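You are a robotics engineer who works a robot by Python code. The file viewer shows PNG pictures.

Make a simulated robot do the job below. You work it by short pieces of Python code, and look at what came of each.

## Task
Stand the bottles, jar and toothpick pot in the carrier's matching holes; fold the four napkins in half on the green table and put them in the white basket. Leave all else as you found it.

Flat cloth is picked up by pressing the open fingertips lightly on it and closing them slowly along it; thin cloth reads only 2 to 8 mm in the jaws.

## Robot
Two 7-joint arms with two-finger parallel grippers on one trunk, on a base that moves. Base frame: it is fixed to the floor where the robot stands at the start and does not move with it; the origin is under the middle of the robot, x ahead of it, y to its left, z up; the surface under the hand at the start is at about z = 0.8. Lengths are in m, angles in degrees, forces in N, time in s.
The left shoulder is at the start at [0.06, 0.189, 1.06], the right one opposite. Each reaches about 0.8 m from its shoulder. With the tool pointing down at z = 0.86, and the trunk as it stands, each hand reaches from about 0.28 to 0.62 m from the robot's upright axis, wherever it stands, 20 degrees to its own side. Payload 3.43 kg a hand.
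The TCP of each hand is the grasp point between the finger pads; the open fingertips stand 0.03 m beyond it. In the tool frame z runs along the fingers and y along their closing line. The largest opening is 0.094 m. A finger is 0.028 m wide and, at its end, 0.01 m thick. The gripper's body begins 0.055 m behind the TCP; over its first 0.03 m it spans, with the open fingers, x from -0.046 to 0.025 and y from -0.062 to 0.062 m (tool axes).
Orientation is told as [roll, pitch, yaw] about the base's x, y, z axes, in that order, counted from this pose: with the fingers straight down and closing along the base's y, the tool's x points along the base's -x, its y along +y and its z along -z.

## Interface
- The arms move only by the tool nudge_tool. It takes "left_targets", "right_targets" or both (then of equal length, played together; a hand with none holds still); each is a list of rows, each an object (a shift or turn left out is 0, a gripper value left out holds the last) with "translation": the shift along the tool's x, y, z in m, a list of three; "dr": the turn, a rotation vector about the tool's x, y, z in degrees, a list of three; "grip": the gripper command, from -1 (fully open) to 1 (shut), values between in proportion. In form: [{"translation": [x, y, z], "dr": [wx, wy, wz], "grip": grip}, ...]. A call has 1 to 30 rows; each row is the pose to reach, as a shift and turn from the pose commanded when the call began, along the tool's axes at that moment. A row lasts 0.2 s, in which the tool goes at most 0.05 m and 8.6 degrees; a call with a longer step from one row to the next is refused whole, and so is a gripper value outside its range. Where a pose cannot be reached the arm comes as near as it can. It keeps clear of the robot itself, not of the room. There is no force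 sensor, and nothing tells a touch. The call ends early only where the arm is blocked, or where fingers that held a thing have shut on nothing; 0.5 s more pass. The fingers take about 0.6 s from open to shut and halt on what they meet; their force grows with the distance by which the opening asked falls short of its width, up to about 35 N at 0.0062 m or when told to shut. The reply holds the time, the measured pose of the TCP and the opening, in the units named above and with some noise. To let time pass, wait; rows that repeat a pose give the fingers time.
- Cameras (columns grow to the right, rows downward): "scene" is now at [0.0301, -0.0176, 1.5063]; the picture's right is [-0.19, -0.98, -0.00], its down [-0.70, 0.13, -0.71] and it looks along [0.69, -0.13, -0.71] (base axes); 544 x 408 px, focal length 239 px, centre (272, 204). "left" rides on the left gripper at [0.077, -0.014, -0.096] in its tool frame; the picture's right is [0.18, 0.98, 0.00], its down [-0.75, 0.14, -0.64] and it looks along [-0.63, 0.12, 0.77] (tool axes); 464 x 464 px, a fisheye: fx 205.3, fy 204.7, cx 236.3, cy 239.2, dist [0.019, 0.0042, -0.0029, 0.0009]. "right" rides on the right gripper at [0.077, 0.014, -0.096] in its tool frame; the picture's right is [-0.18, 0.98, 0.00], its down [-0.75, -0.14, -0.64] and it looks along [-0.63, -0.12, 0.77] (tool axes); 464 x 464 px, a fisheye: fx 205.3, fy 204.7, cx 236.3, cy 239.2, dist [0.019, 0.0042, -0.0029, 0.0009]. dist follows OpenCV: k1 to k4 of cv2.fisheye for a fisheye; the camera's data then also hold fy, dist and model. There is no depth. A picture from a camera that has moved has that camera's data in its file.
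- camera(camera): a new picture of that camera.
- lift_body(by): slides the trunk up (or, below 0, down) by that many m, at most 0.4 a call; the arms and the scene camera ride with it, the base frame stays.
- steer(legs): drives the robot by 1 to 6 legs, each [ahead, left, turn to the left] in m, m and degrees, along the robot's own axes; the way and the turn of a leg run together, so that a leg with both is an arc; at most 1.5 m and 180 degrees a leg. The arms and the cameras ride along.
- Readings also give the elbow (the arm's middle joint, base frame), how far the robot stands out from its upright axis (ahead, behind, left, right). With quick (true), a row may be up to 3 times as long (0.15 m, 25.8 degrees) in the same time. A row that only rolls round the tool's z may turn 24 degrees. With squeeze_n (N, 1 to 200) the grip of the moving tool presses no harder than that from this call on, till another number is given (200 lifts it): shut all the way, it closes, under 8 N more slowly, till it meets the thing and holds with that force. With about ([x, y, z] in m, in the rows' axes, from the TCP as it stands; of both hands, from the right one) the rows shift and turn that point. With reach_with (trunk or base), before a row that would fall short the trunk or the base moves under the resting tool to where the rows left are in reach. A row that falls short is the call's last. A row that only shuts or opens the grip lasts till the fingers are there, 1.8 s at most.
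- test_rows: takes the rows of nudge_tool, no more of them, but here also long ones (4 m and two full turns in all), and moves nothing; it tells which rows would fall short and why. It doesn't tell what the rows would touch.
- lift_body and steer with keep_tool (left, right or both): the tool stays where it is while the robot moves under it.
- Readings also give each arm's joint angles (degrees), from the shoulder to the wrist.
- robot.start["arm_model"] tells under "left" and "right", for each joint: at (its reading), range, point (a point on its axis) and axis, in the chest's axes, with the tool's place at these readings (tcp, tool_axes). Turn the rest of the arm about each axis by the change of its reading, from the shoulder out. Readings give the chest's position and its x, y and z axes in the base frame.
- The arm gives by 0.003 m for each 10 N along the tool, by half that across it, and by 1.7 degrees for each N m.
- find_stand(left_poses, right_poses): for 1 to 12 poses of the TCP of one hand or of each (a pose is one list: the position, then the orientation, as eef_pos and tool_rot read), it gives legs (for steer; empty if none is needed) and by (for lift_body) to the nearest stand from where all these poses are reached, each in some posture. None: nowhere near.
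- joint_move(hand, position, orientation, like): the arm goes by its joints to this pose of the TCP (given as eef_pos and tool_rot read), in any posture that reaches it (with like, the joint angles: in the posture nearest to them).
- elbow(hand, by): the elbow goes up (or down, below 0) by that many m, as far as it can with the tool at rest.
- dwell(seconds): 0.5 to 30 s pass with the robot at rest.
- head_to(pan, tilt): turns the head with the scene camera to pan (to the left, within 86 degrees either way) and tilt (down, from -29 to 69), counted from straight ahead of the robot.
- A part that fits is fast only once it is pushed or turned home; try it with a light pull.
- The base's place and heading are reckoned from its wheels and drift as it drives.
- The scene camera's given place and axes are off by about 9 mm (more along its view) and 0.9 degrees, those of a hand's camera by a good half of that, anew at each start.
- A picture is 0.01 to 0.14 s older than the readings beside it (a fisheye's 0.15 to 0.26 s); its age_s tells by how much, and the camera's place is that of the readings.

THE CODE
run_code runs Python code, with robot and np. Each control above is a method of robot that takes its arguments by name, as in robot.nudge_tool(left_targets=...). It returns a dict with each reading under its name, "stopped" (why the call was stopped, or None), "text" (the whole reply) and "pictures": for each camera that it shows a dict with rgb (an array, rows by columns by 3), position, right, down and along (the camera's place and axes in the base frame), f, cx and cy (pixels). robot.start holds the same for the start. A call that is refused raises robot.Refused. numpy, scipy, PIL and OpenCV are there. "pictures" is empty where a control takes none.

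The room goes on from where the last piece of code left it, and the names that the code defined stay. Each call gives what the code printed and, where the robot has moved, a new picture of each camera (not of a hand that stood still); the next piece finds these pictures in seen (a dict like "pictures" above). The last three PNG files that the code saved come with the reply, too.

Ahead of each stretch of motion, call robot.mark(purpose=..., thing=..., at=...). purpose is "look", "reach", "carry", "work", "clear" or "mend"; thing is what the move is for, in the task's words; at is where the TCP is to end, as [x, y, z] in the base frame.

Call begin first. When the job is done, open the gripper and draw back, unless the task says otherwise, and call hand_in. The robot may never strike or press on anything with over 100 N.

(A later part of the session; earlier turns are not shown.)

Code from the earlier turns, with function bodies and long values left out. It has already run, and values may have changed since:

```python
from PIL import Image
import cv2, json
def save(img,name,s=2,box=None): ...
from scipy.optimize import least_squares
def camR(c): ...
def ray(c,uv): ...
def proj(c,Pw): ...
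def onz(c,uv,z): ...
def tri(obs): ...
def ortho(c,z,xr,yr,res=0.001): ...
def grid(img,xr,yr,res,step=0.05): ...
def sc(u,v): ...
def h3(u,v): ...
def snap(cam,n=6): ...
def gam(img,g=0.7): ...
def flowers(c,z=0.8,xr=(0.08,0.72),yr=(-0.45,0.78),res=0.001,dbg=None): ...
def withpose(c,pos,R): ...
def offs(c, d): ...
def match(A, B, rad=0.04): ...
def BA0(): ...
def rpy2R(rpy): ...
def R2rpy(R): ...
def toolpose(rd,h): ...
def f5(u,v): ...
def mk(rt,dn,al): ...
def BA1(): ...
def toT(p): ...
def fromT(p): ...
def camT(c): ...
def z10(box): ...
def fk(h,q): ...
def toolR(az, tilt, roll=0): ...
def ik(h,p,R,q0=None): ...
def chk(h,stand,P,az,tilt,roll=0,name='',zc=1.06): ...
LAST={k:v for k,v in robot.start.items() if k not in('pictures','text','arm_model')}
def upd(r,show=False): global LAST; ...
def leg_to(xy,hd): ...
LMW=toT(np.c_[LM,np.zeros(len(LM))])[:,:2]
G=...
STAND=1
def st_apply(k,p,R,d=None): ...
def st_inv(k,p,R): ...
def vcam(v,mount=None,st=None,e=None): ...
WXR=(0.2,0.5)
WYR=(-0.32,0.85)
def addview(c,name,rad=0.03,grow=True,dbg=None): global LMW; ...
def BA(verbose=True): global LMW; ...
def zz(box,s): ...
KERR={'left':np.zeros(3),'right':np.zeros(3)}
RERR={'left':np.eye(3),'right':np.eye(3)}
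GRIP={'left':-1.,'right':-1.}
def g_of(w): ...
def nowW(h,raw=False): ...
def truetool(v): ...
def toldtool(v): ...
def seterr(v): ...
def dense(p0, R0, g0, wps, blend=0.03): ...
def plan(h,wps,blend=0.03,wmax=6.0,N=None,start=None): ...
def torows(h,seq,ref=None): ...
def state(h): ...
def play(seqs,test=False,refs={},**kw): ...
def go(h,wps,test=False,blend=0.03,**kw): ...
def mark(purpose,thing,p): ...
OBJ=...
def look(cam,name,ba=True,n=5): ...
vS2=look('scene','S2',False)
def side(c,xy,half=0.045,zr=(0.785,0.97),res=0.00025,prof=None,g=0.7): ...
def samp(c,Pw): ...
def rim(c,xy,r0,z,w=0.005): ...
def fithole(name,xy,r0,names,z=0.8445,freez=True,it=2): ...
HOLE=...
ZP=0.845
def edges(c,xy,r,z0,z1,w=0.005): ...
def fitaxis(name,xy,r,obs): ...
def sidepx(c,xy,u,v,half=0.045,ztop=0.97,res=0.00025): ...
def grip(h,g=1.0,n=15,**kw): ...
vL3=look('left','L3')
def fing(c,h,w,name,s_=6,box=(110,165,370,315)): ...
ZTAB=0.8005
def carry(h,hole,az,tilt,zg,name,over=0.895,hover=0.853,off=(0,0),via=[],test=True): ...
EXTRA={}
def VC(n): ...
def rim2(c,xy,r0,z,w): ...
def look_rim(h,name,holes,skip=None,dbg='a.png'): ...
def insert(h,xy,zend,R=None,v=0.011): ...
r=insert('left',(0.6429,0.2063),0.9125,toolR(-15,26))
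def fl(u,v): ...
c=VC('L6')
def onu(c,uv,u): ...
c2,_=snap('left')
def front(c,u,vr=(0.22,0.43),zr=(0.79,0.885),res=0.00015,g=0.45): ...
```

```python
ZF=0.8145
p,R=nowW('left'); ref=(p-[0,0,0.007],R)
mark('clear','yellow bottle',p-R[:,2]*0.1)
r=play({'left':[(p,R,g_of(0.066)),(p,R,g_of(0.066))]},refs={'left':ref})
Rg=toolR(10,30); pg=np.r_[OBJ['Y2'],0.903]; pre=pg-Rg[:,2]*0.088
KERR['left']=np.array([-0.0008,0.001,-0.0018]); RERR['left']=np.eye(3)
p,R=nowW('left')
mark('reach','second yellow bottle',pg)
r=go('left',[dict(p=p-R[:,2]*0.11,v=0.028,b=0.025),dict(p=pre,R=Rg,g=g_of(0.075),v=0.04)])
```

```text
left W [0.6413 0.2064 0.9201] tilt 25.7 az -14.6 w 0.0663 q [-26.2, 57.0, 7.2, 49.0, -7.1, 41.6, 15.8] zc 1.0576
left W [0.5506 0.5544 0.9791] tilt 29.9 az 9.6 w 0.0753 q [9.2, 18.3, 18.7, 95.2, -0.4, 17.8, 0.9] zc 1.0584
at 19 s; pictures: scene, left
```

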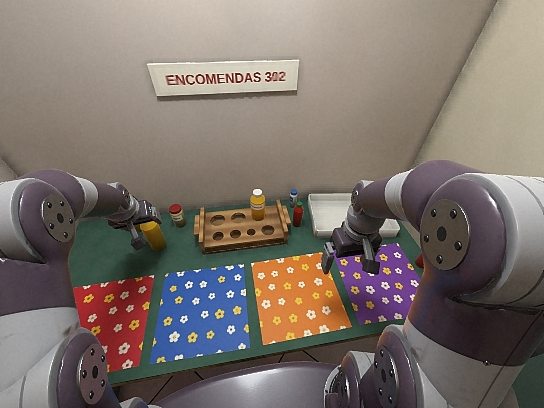

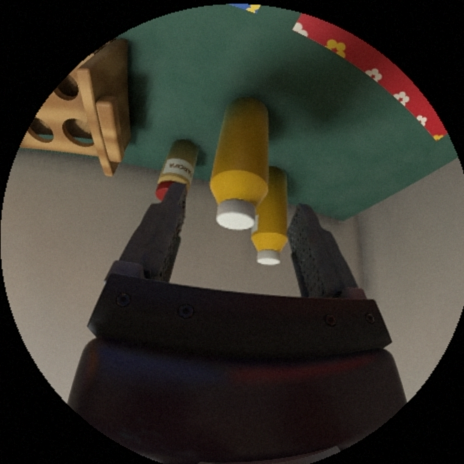

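```python
def look_told(h,name):
    c,_=snap(h,5); v=dict(c=camT(c),cam=h,stand=STAND,obs=[],e=np.zeros(6),name=name); cc=vcam(v)
    EXTRA[name]=withpose(cc,cc['position']+KERR[h],camR(cc)); return v
def look_scene(name):
    c,_=snap('scene',5); v=dict(c=camT(c),cam='scene',stand=STAND,obs=[],e=vS2['e'].copy(),name=name)
    f=flowers(vcam(v),G['z'],WXR,WYR); A=np.array([p[:2] for p,_ in f]); idx,Q=match(A,LMW,0.012); ok=idx>=0
    L=np.c_[LMW[idx[ok]],np.full(ok.sum(),G['z'])]; uv=np.array([u for _,u in f])[ok]
    s=least_squares(lambda e:np.r_[((proj(vcam(v,e=e),L)-uv)/0.12).ravel(),e[:3]/0.001,e[3:]/0.003],v['e'],loss='soft_l1',x_scale=1e-3); v['e']=s.x; EXTRA[name]=vcam(v); return v
vL7=look_told('left','L7'); vS3=look_scene('S3')
OBJ['Y2']=fitaxis('Y2',OBJ['Y2'],0.0255,[('L7',0.83,0.86,'b'),('S3',0.815,0.85,'b'),('R1',0.815,0.85,'b')])
PY=[(0.025,0.8005),(0.0255,0.916),(0.0155,0.949)]; PJ=[(0.021,0.8005),(0.021,0.866),(0.019,0.885)]
Image.fromarray(np.hstack([side(VC(n),OBJ[o],zr=(0.76,0.97),prof=pf,g=.6) for n,o,pf in (('L2','Y1',PY),('L7','Y2',PY),('L7','Y3',PY),('L7','jar',PJ),('S3','jar',PJ))])).save('a.png')
```

```text
Y2 [0.5909 0.5613] +- [1.2361 0.6388] ['L7 az16 off 0.1 d 50.5', 'S3 az28 off -0.4 d 50.3', 'R1 az56 off 0.0 d 51.2']
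at 19 s; pictures: a.png
```

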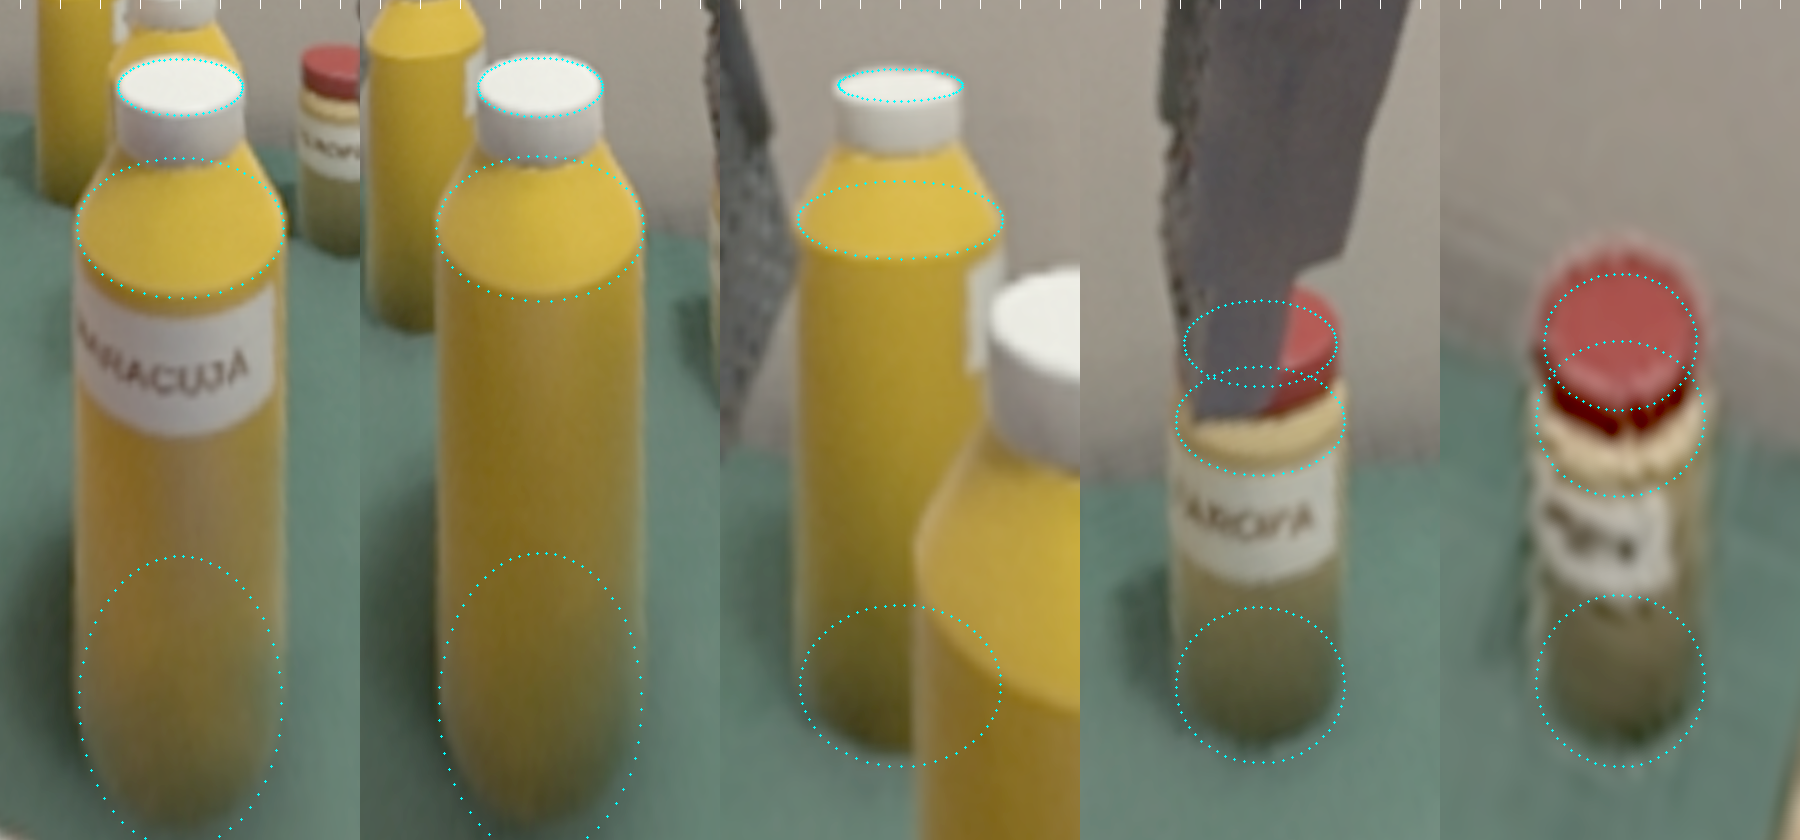

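```python
def carry(h,hole,az,tilt,zg,name,over=0.895,hover=0.853,off=(0,0),via=[],test=True):
    p0,R0=nowW(h); H=np.array(HOLE[hole])+off; dz=zg-ZTAB; Rh=toolR(az,tilt)
    wp=[dict(p=[p0[0],p0[1],over+dz+0.005],v=0.025,b=0.03)]+via+[dict(p=np.r_[H,over+dz],R=Rh,v=0.035,b=0.022),dict(p=np.r_[H,hover+dz],v=0.018)]
    if test: go(h,wp,test=True)
    mark('carry',name,np.r_[H,ZF+dz]); return go(h,wp)
Rg=toolR(10,30); pg=np.r_[OBJ['Y2'],0.902]
r=go('left',[dict(p=pg,R=Rg,g=g_of(0.066),v=0.022)])
r=grip('left',1.0,15); ZG=nowW('left')[0][2]
vL8=look_told('left','L8')
assert 0.048<LAST['left_width']<0.058
KERR['left']=np.array([-0.0007,0.0015,-0.0022])
r=carry('left','B2',-5,30,ZG,'second yellow bottle')
vL9=look_rim('left','L9',['F1','F2','F3','F4','B1','B2'],skip=lambda uv:(205<uv[0]<290 and uv[1]>98))
save(np.hstack([gam(vL8['c']['rgb'],.5)[80:310,170:320],gam(vL9['c']['rgb'],.5)[80:310,170:320]])[::-1,::-1],'b.png',4)
zb=nowW('left')[0][2]-ZG
Image.fromarray(np.hstack([side(VC('L9'),HOLE['B2'],zr=(0.74+zb,0.97+zb),prof=[(0.0255,ZTAB+zb),(0.0255,0.916+zb)],g=0.5),side(VC('L8'),OBJ['Y2'],zr=(0.74,0.97),prof=[(0.0255,ZTAB),(0.0255,0.916)],g=0.5)])).save('c.png')
```

```text
left W [0.5917 0.5606 0.9014] tilt 30.2 az 10.4 w 0.0672 q [9.0, 32.2, 20.7, 85.5, -3.1, 11.3, 3.7] zc 1.0584
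left W [0.5916 0.5607 0.9015] tilt 30.0 az 10.3 w 0.0552 q [9.0, 32.3, 20.6, 85.5, -2.4, 11.5, 3.0] zc 1.0584
15 every row is in reach
left W [0.6435 0.2788 0.9536] tilt 29.9 az -4.8 w 0.0549 q [-21.2, 44.8, 10.8, 62.8, -14.7, 33.5, 26.2] zc 1.0584
L9 244 rim pts, med 0.47
left true [0.6417 0.2781 0.9541] err mm [-2.0678  0.6807 -1.8648] deg [ 0.042  -0.0869  0.0453]
at 25 s; pictures: scene, left, a.png, b.png, c.png
```

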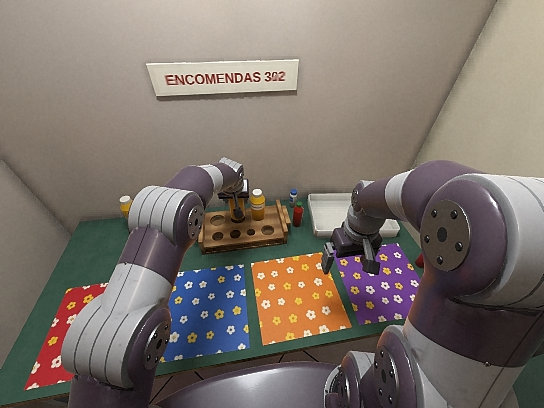

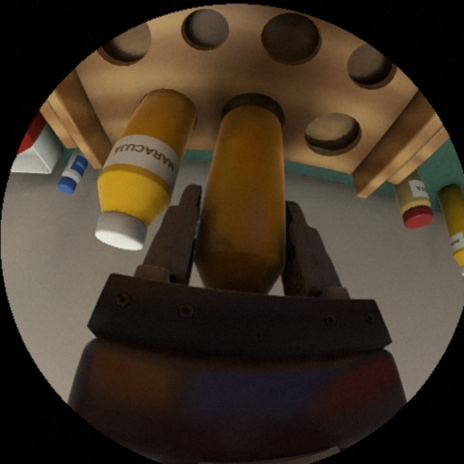

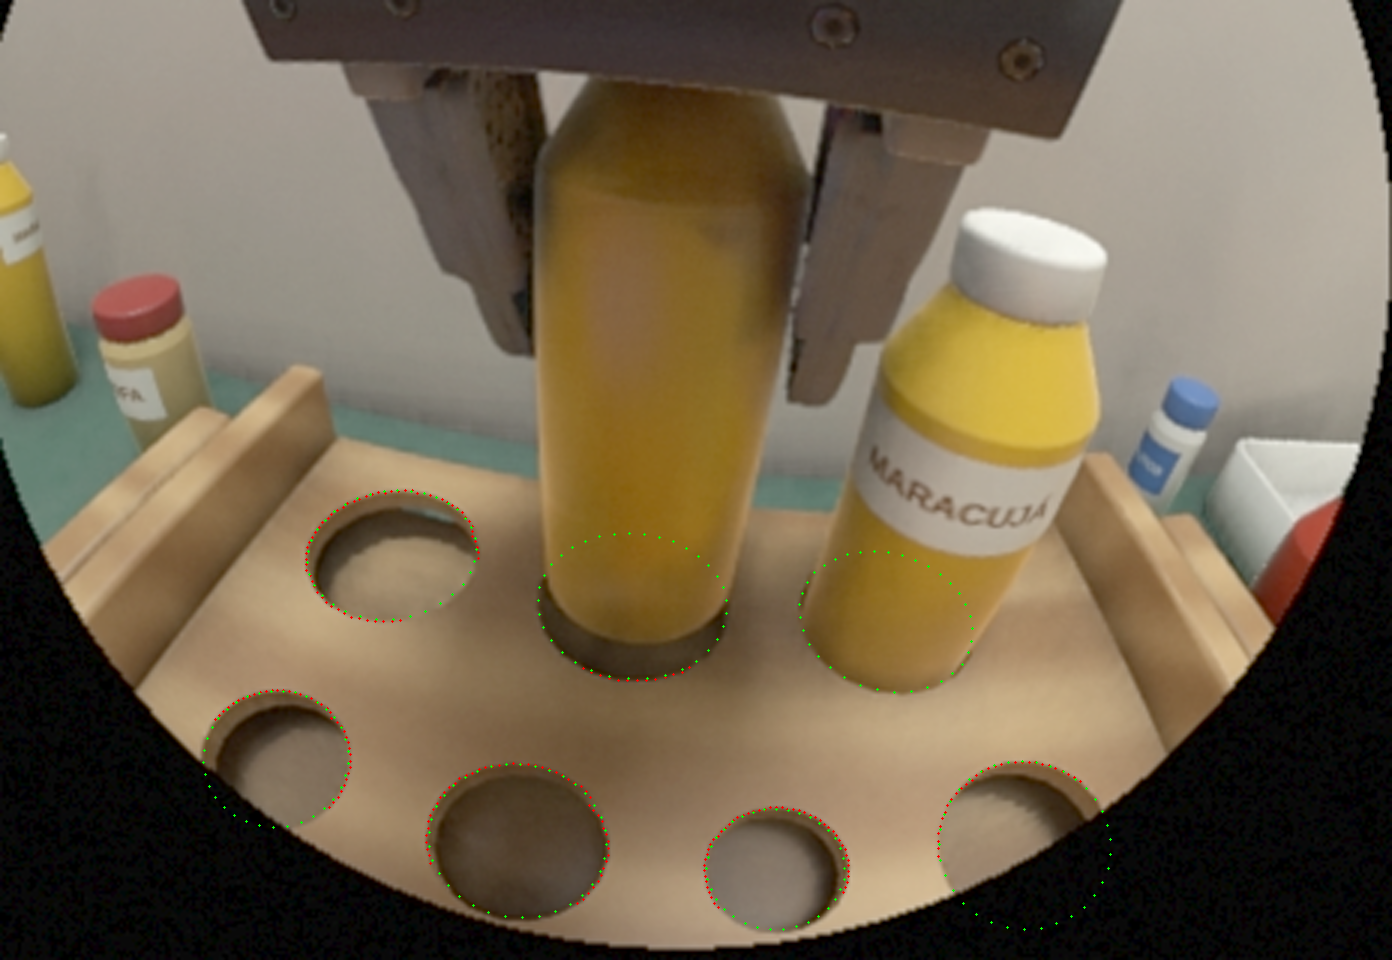

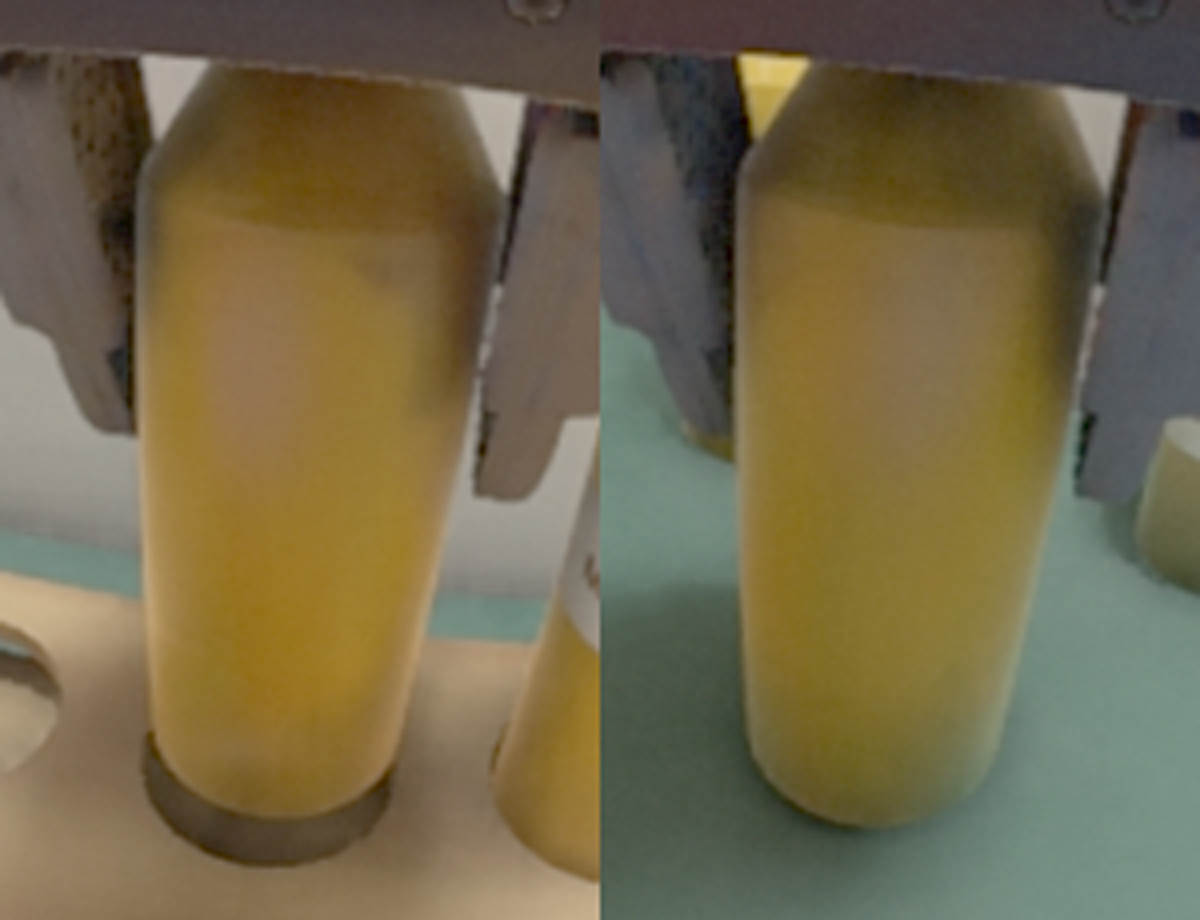

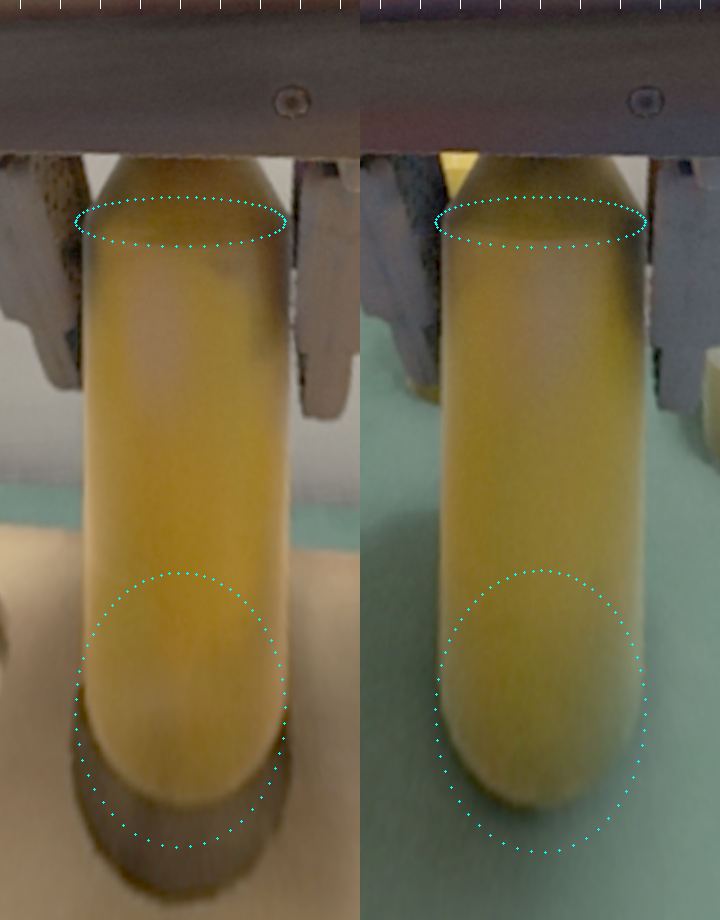

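```python
def insert(h,xy,zend,R=None,v=0.011):
    p,R0=nowW(h); R=R0 if R is None else R
    zs=[p[2]-0.001,p[2]-0.005]; n=int(np.ceil((zs[-1]-zend-0.004)/v)); zs+=list(np.linspace(zs[-1],zend+0.004,n+1)[1:])+[zend]
    r=play({h:[(np.r_[xy,z],R,GRIP[h]) for z in zs]}); print('short by %.1f mm'%((nowW(h)[0][2]-zend)*1e3)); return r
r=insert('left',(0.6435,0.2795),0.9153,toolR(-5,28))
```

```text
left W [0.6433 0.2796 0.9164] tilt 28.6 az -5.3 w 0.0549 q [-20.7, 48.4, 11.9, 61.4, -13.8, 31.2, 25.6] zc 1.0585
short by 1.1 mm
at 27 s; pictures: scene, left
```

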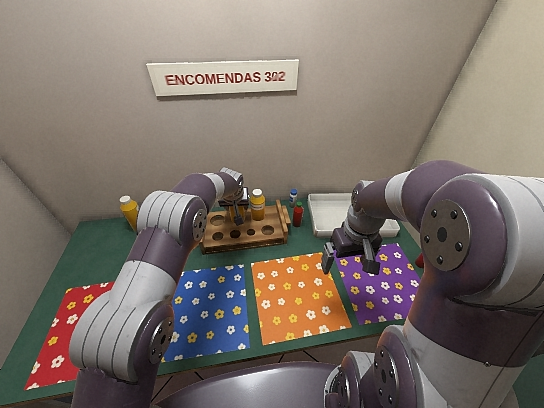

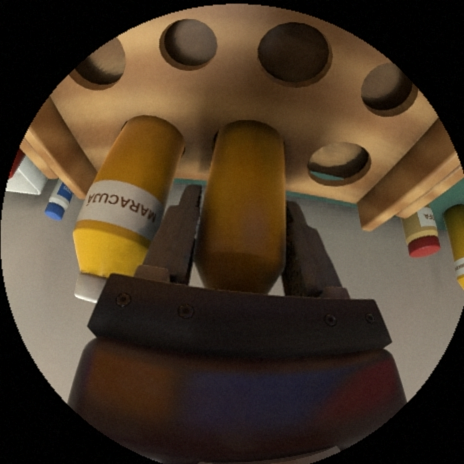

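```python
def release(h,w,thing):
    p,R=nowW(h); mark('clear',thing,p-R[:,2]*0.1); return grip(h,g_of(w),15)
r=release('left',0.063,'second yellow bottle')
OBJ['Y3']=np.array([0.6905,0.6435])
Rg=toolR(15,30); pg=np.r_[OBJ['Y3'],0.902]; pre=pg-Rg[:,2]*0.088
p,R=nowW('left'); KERR['left']=np.array([-0.0012,0.001,-0.002]); RERR['left']=np.eye(3)
wp=[dict(p=p-R[:,2]*0.11,v=0.028,b=0.025),dict(p=pre,R=Rg,g=g_of(0.075),v=0.04)]
go('left',wp+[dict(p=pg)],test=True)
mark('reach','third yellow bottle',pg)
r=go('left',wp)
vL10=look_told('left','L10'); vS4=look_scene('S4')
OBJ['Y3']=fitaxis('Y3',OBJ['Y3'],0.0255,[('L10',0.83,0.86,'b'),('S4',0.815,0.85,'b'),('L9',0.83,0.87,'r')])
Image.fromarray(np.hstack([side(VC(n),OBJ[o],zr=(0.74,0.97),prof=pf,g=.6) for n,o,pf in (('L7','Y2',PY),('L10','Y3',PY),('L10','jar',PJ),('L9','jar',PJ))])).save('a.png')
```

```text
left W [0.6439 0.2799 0.9154] tilt 28.0 az -5.1 w 0.063 q [-20.6, 49.0, 11.5, 60.8, -13.3, 32.2, 25.0] zc 1.0584
16 every row is in reach
left W [0.646  0.6323 0.9783] tilt 30.2 az 15.0 w 0.075 q [15.0, 40.3, 11.5, 65.2, 0.3, 32.7, -0.3] zc 1.0584
Y3 [0.6873 0.6409] +- [1.5453 0.7899] ['L10 az21 off 0.1 d 49.7', 'S4 az30 off -0.8 d 50.5', 'L9 az67 off 0.3 d 46.9']
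at 32 s; pictures: scene, left, a.png
```

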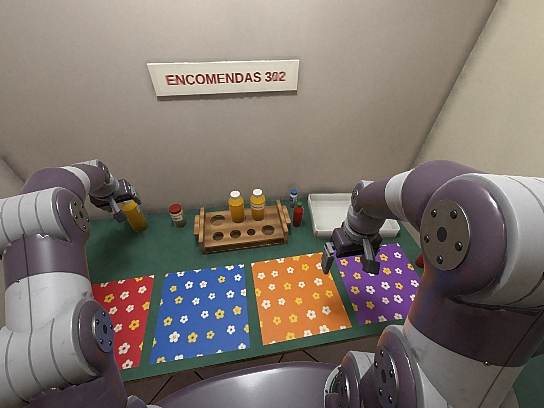

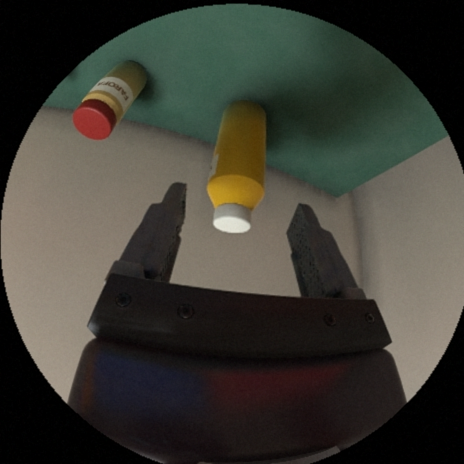

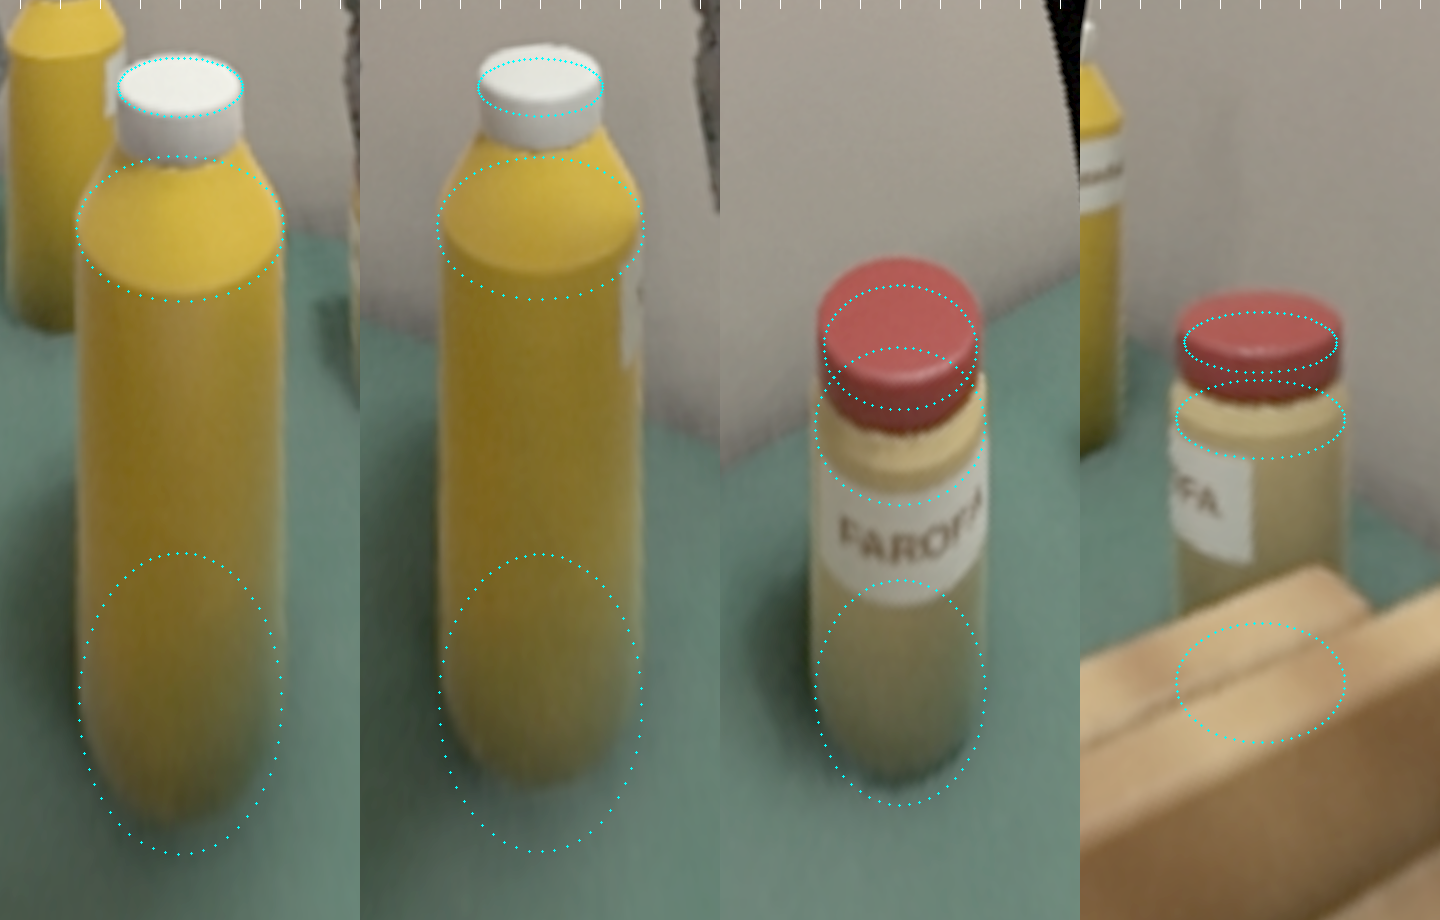

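```python
OBJ['Y3']=np.array([0.692,0.6428])
Rg=toolR(15,30); pg=np.r_[OBJ['Y3'],0.903]
r=go('left',[dict(p=pg,R=Rg,g=g_of(0.066),v=0.022)])
r=grip('left',1.0,15); ZG=nowW('left')[0][2]
vL11=look_told('left','L11')
assert 0.048<LAST['left_width']<0.058
KERR['left']=np.array([-0.0018,0.0007,-0.002])
r=carry('left','B1',-3,28,ZG,'third yellow bottle',over=0.908)
vL12=look_rim('left','L12',['F1','F2','F3','B1'],skip=lambda uv:(205<uv[0]<290 and uv[1]>98))
save(np.hstack([gam(vL11['c']['rgb'],.5)[80:310,170:320],gam(vL12['c']['rgb'],.5)[80:310,170:320]])[::-1,::-1],'b.png',4)
zb=nowW('left')[0][2]-ZG
Image.fromarray(np.hstack([side(VC('L12'),HOLE['B1'],zr=(0.74+zb,0.97+zb),prof=[(0.0255,ZTAB+zb),(0.0255,0.916+zb)],g=0.5),side(VC('L11'),OBJ['Y3'],zr=(0.74,0.97),prof=[(0.0255,ZTAB),(0.0255,0.916)],g=0.5)])).save('c.png')
```

```text
left W [0.6924 0.6426 0.9021] tilt 29.6 az 14.8 w 0.0651 q [14.8, 59.3, 7.6, 48.9, 0.1, 34.5, 0.1] zc 1.0583
left W [0.6921 0.6431 0.9026] tilt 29.8 az 14.7 w 0.0546 q [14.9, 59.1, 7.7, 49.1, 0.4, 34.2, -0.1] zc 1.0583
17 every row is in reach
left W [0.6436 0.3537 0.9534] tilt 28.2 az -2.2 w 0.0543 q [-13.3, 40.1, 14.1, 66.2, -9.8, 32.0, 17.1] zc 1.0584
L12 121 rim pts, med 0.29
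left true [0.6428 0.3539 0.9541] err mm [-2.4248  0.6866 -1.2712] deg [ 0.0885  0.0312 -0.0368]
at 40 s; pictures: scene, left, a.png, b.png, c.png
```

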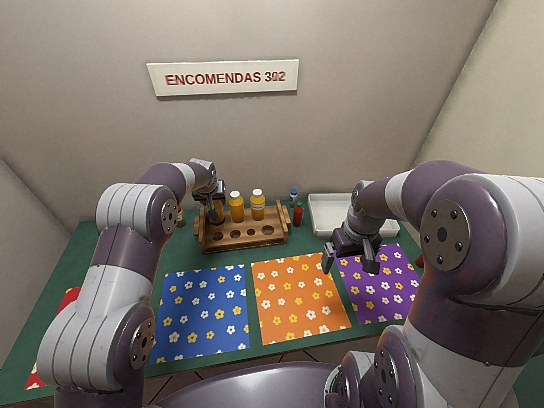

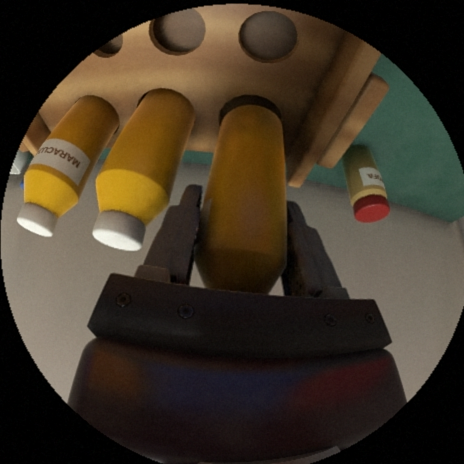

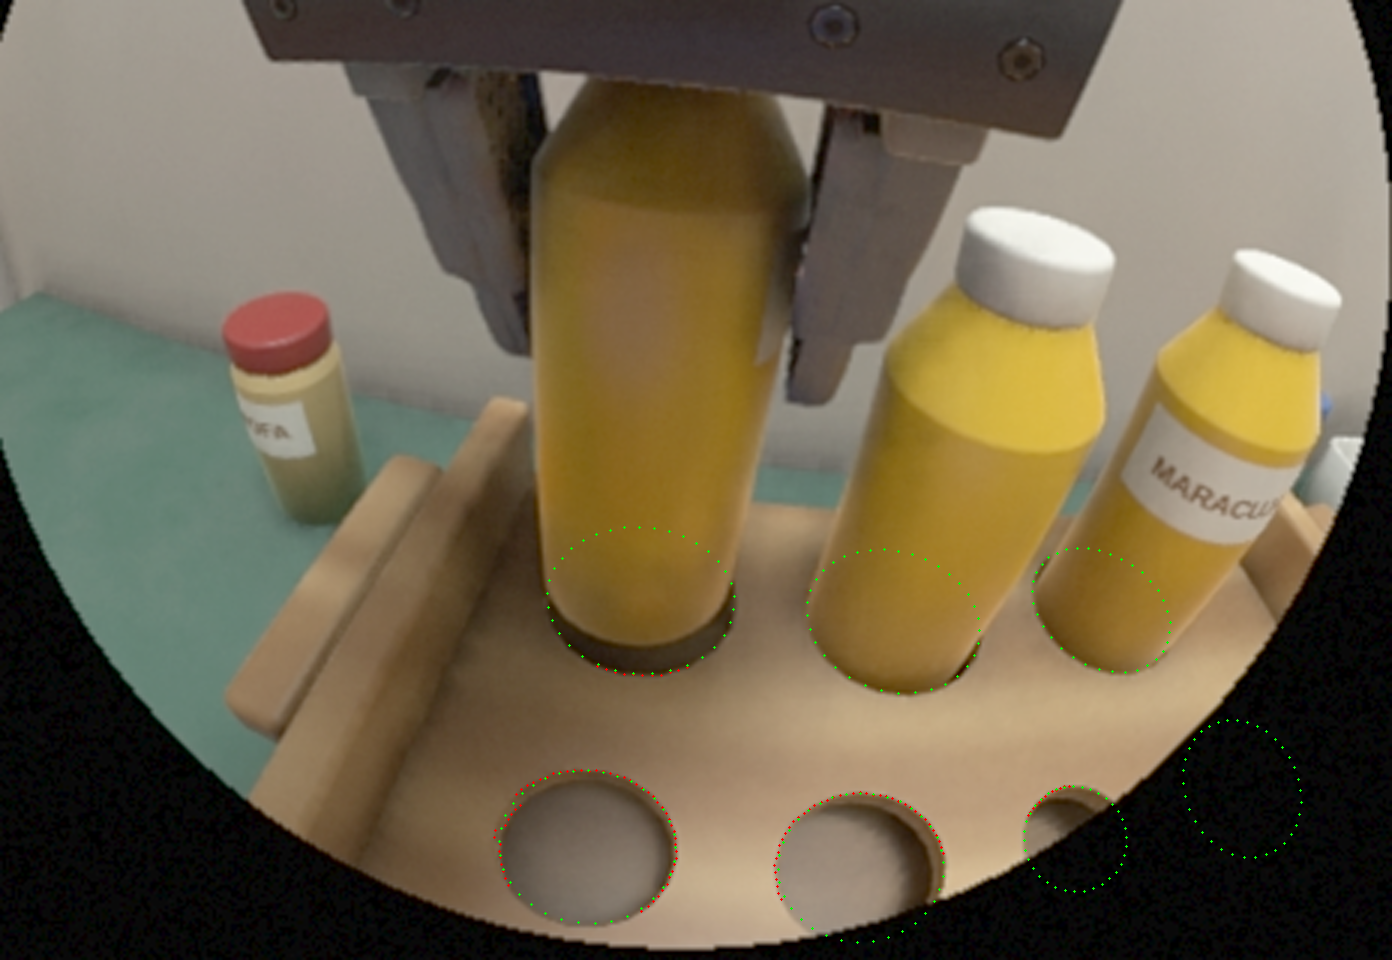

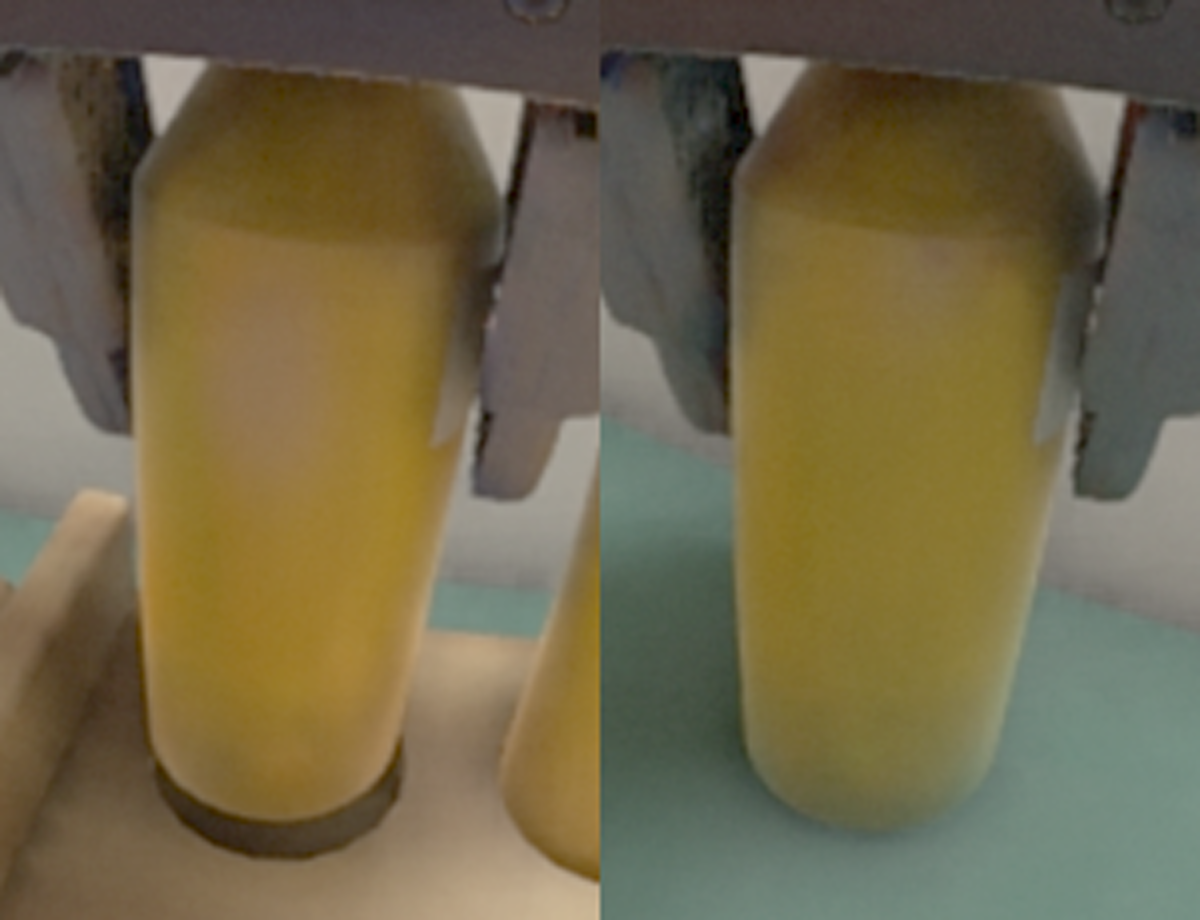

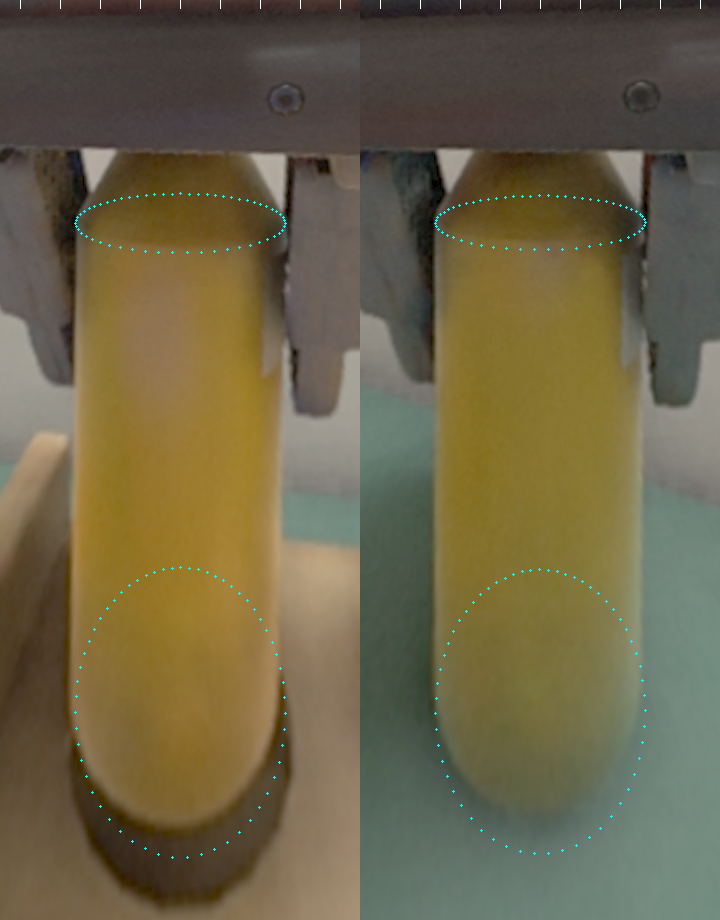

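```python
r=insert('left',(0.643,0.3528),0.9160,toolR(-2.5,28))
OBJ['jar']=fitaxis('jar',OBJ['jar'],0.0218,[('S4',0.82,0.86,'b'),('L1',0.815,0.84,'b'),('L12',0.83,0.865,'b'),('L9',0.85,0.865,'b'),('L10',0.82,0.86,'b'),('L7',0.82,0.86,'b')])
PJ=[(0.0215,0.8005),(0.0215,0.872),(0.020,0.890)]
PR=[(0.0175,0.8005),(0.0175,0.882),(0.01,0.913)]; PP=[(0.0135,0.8005),(0.0135,0.868),(0.012,0.885)]
Image.fromarray(np.hstack([side(VC(n),OBJ[o],zr=(0.78,0.93),prof=pf,g=.6,half=0.035) for n,o,pf in (('L12','jar',PJ),('L10','jar',PJ),('L4','red1',PR),('L6','red1',PR),('L4','pot',PP),('L6','pot',PP))])).save('a.png')
OBJ['red1']=fitaxis('red1',OBJ['red1'],0.0175,[('S4',0.82,0.87,'b'),('scene0',0.82,0.87,'b'),('L4',0.85,0.875,'b'),('L6',0.865,0.88,'b')])
OBJ['pot']=fitaxis('pot',OBJ['pot'],0.0135,[('S4',0.83,0.865,'b'),('scene0',0.83,0.865,'b'),('L4',0.85,0.865,'b'),('L6',0.855,0.865,'b'),('L9',0.85,0.865,'b')])
```

```text
left W [0.643  0.3528 0.917 ] tilt 28.0 az -3.1 w 0.0543 q [-13.2, 42.8, 16.2, 66.1, -10.1, 27.5, 18.5] zc 1.0585
short by 1.0 mm
jar [0.685  0.4993] +- [0.388  0.2689] ['S4 az20 off 0.2 d 41.9', 'L1 az22 off 0.6 d 43.3', 'L12 az47 off 0.3 d 43.6', 'L9 az57 off -0.2 d 43.2', 'L10 az-33 off 0.6 d 43.4', 'L7 az-5 off -1.2 d 41.0']
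red1 [0.6155 0.0608] +- [0.4682 0.5923] ['S4 az-20 off -0.1 d 33.9', 'scene0 az6 off 0.1 d 35.3', 'L4 az-63 off 0.3 d 34.0', 'L6 az-63 off -0.2 d 35.4']
pot [0.7153 0.0525] +- [0.7852 0.657 ] ['S4 az-18 off 0.8 d 24.5', 'scene0 az5 off -0.3 d 26.5', 'L4 az-42 off 0.3 d 23.5', 'L6 az-42 off -0.6 d 24.8', 'L9 az-50 off 0.1 d 24.2']
at 43 s; pictures: scene, left, a.png
```

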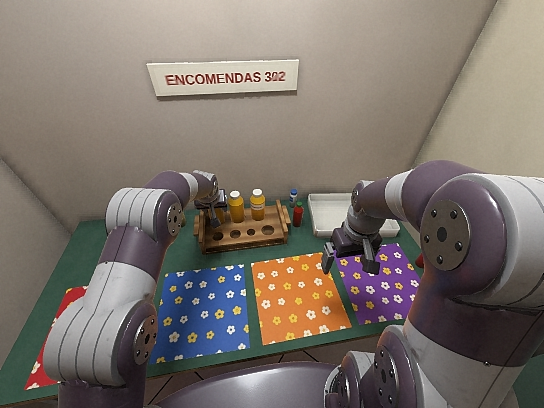

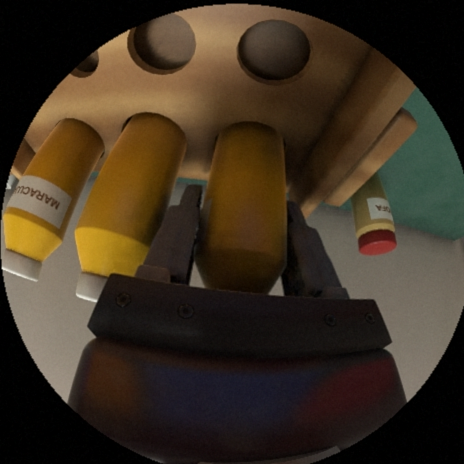

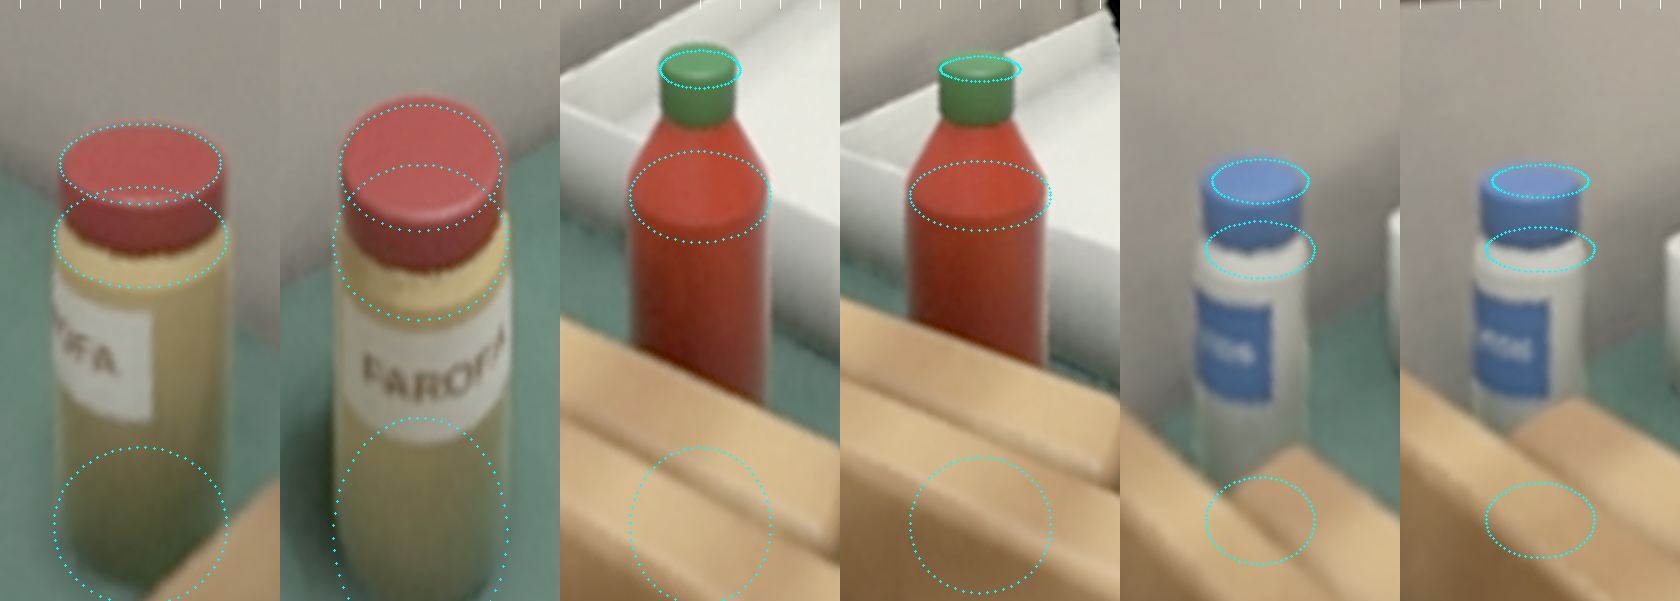

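```python
r=release('left',0.063,'third yellow bottle')
Rg=toolR(3,30); pg=np.r_[OBJ['jar'],0.8685]; pre=pg-Rg[:,2]*0.065
p,R=nowW('left'); KERR['left']=np.array([-0.0015,0.0005,-0.002]); RERR['left']=np.eye(3)
wp=[dict(p=p-R[:,2]*0.105,v=0.028,b=0.02),dict(p=pg-Rg[:,2]*0.135+[0,-0.01,0],R=Rg,g=g_of(0.066),v=0.035,b=0.04),dict(p=pre,v=0.028)]
go('left',wp+[dict(p=pg)],test=True)
mark('reach','jar',pg)
r=go('left',wp)
vL13=look_told('left','L13')
Image.fromarray(np.hstack([side(VC(n),OBJ[o],zr=(0.76,0.93),prof=pf,g=.6,half=0.035) for n,o,pf in (('L12','jar',PJ),('L13','jar',PJ))])).save('a.png')
print(edges(VC('L13'),OBJ['jar'],0.0218,0.82,0.85))
```

```text
left W [0.643  0.3525 0.9157] tilt 28.0 az -3.1 w 0.0633 q [-13.3, 42.9, 16.2, 66.1, -10.1, 27.4, 18.6] zc 1.0584
13 every row is in reach
left W [0.6527 0.4984 0.9246] tilt 29.9 az 3.1 w 0.0663 q [2.2, 39.9, 17.5, 68.7, -0.9, 23.9, 1.2] zc 1.0585
([np.float64(-0.020370990245504265), np.float64(0.018682868324425134)], np.float64(0.14064483903484354), array([0.9862, 0.1655]))
at 46 s; pictures: scene, left, a.png
```

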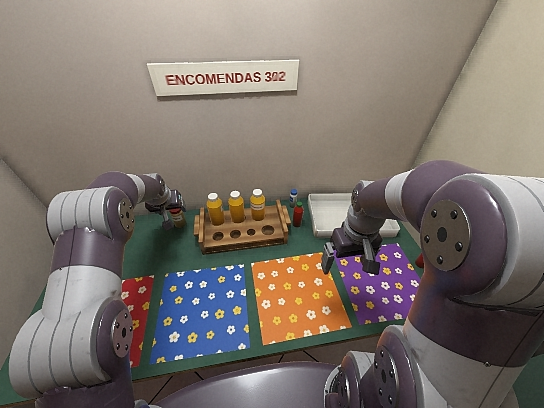

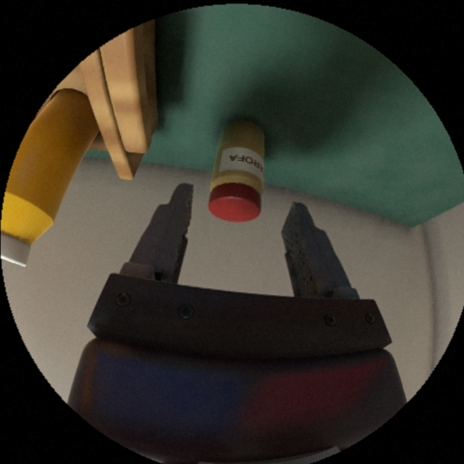

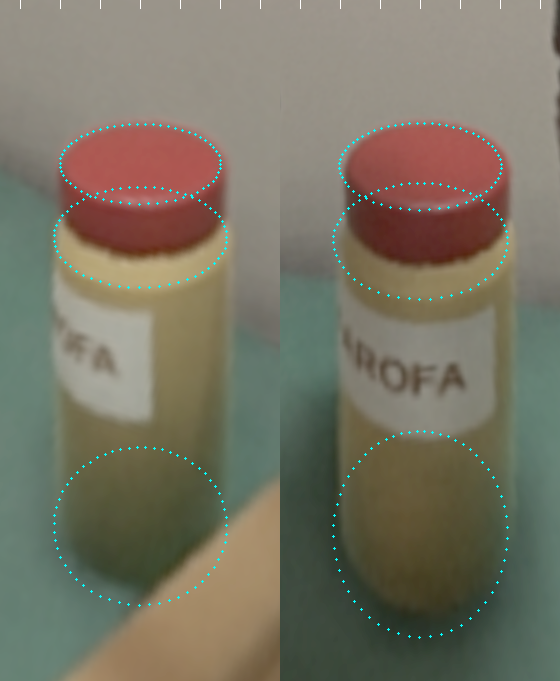

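```python
OBJ['jar']=OBJ['jar']+[0.0003,-0.0018]
Rg=toolR(3,30); pg=np.r_[OBJ['jar'],0.8685]
r=go('left',[dict(p=pg,R=Rg,g=g_of(0.058),v=0.02)])
r=grip('left',1.0,15); ZG=nowW('left')[0][2]
vL14=look_told('left','L14')
assert 0.040<LAST['left_width']<0.05
KERR['left']=np.array([-0.0015,0.001,-0.0015])
dz=ZG-ZTAB
r=carry('left','F4',-10,29,ZG,'jar',via=[dict(p=[0.555,0.46,0.90+dz],R=toolR(0,30),v=0.035,b=0.06)])
vL15=look_rim('left','L15',['F1','F2','F3','F4'],skip=lambda uv:(210<uv[0]<285 and uv[1]>115))
save(np.hstack([gam(vL14['c']['rgb'],.5)[80:310,170:320],gam(vL15['c']['rgb'],.5)[80:310,170:320]])[::-1,::-1],'b.png',4)
def cmp(n1,hole,n0,o,prof,top=0.91):
    h='left' if n1[0]=='L' else 'right'; zb=nowW(h)[0][2]-ZG
    Image.fromarray(np.hstack([side(VC(n1),HOLE[hole],zr=(0.76+zb,top+zb),prof=[(a,b+zb) for a,b in prof],g=0.5),side(VC(n0),OBJ[o],zr=(0.76,top),prof=prof,g=0.5)])).save('c.png')
cmp('L15','F4','L14','jar',PJ)
```

```text
left W [0.6856 0.497  0.8689] tilt 30.0 az 3.1 w 0.0585 q [1.9, 52.8, 15.2, 58.1, -1.1, 23.8, 1.7] zc 1.0584
left W [0.6853 0.4969 0.8692] tilt 29.9 az 3.1 w 0.0447 q [1.9, 52.9, 15.2, 58.0, -1.2, 24.0, 1.8] zc 1.0584
19 every row is in reach
left W [0.57   0.1798 0.9222] tilt 29.1 az -10.4 w 0.0447 q [-33.6, 40.9, 17.2, 67.7, -23.1, 28.9, 41.3] zc 1.0596
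L15 216 rim pts, med 0.28
left true [0.5716 0.1809 0.9202] err mm [ 0.2477  2.0835 -3.5163] deg [0.143  0.1874 0.1363]
at 54 s; pictures: scene, left, a.png, b.png, c.png
```

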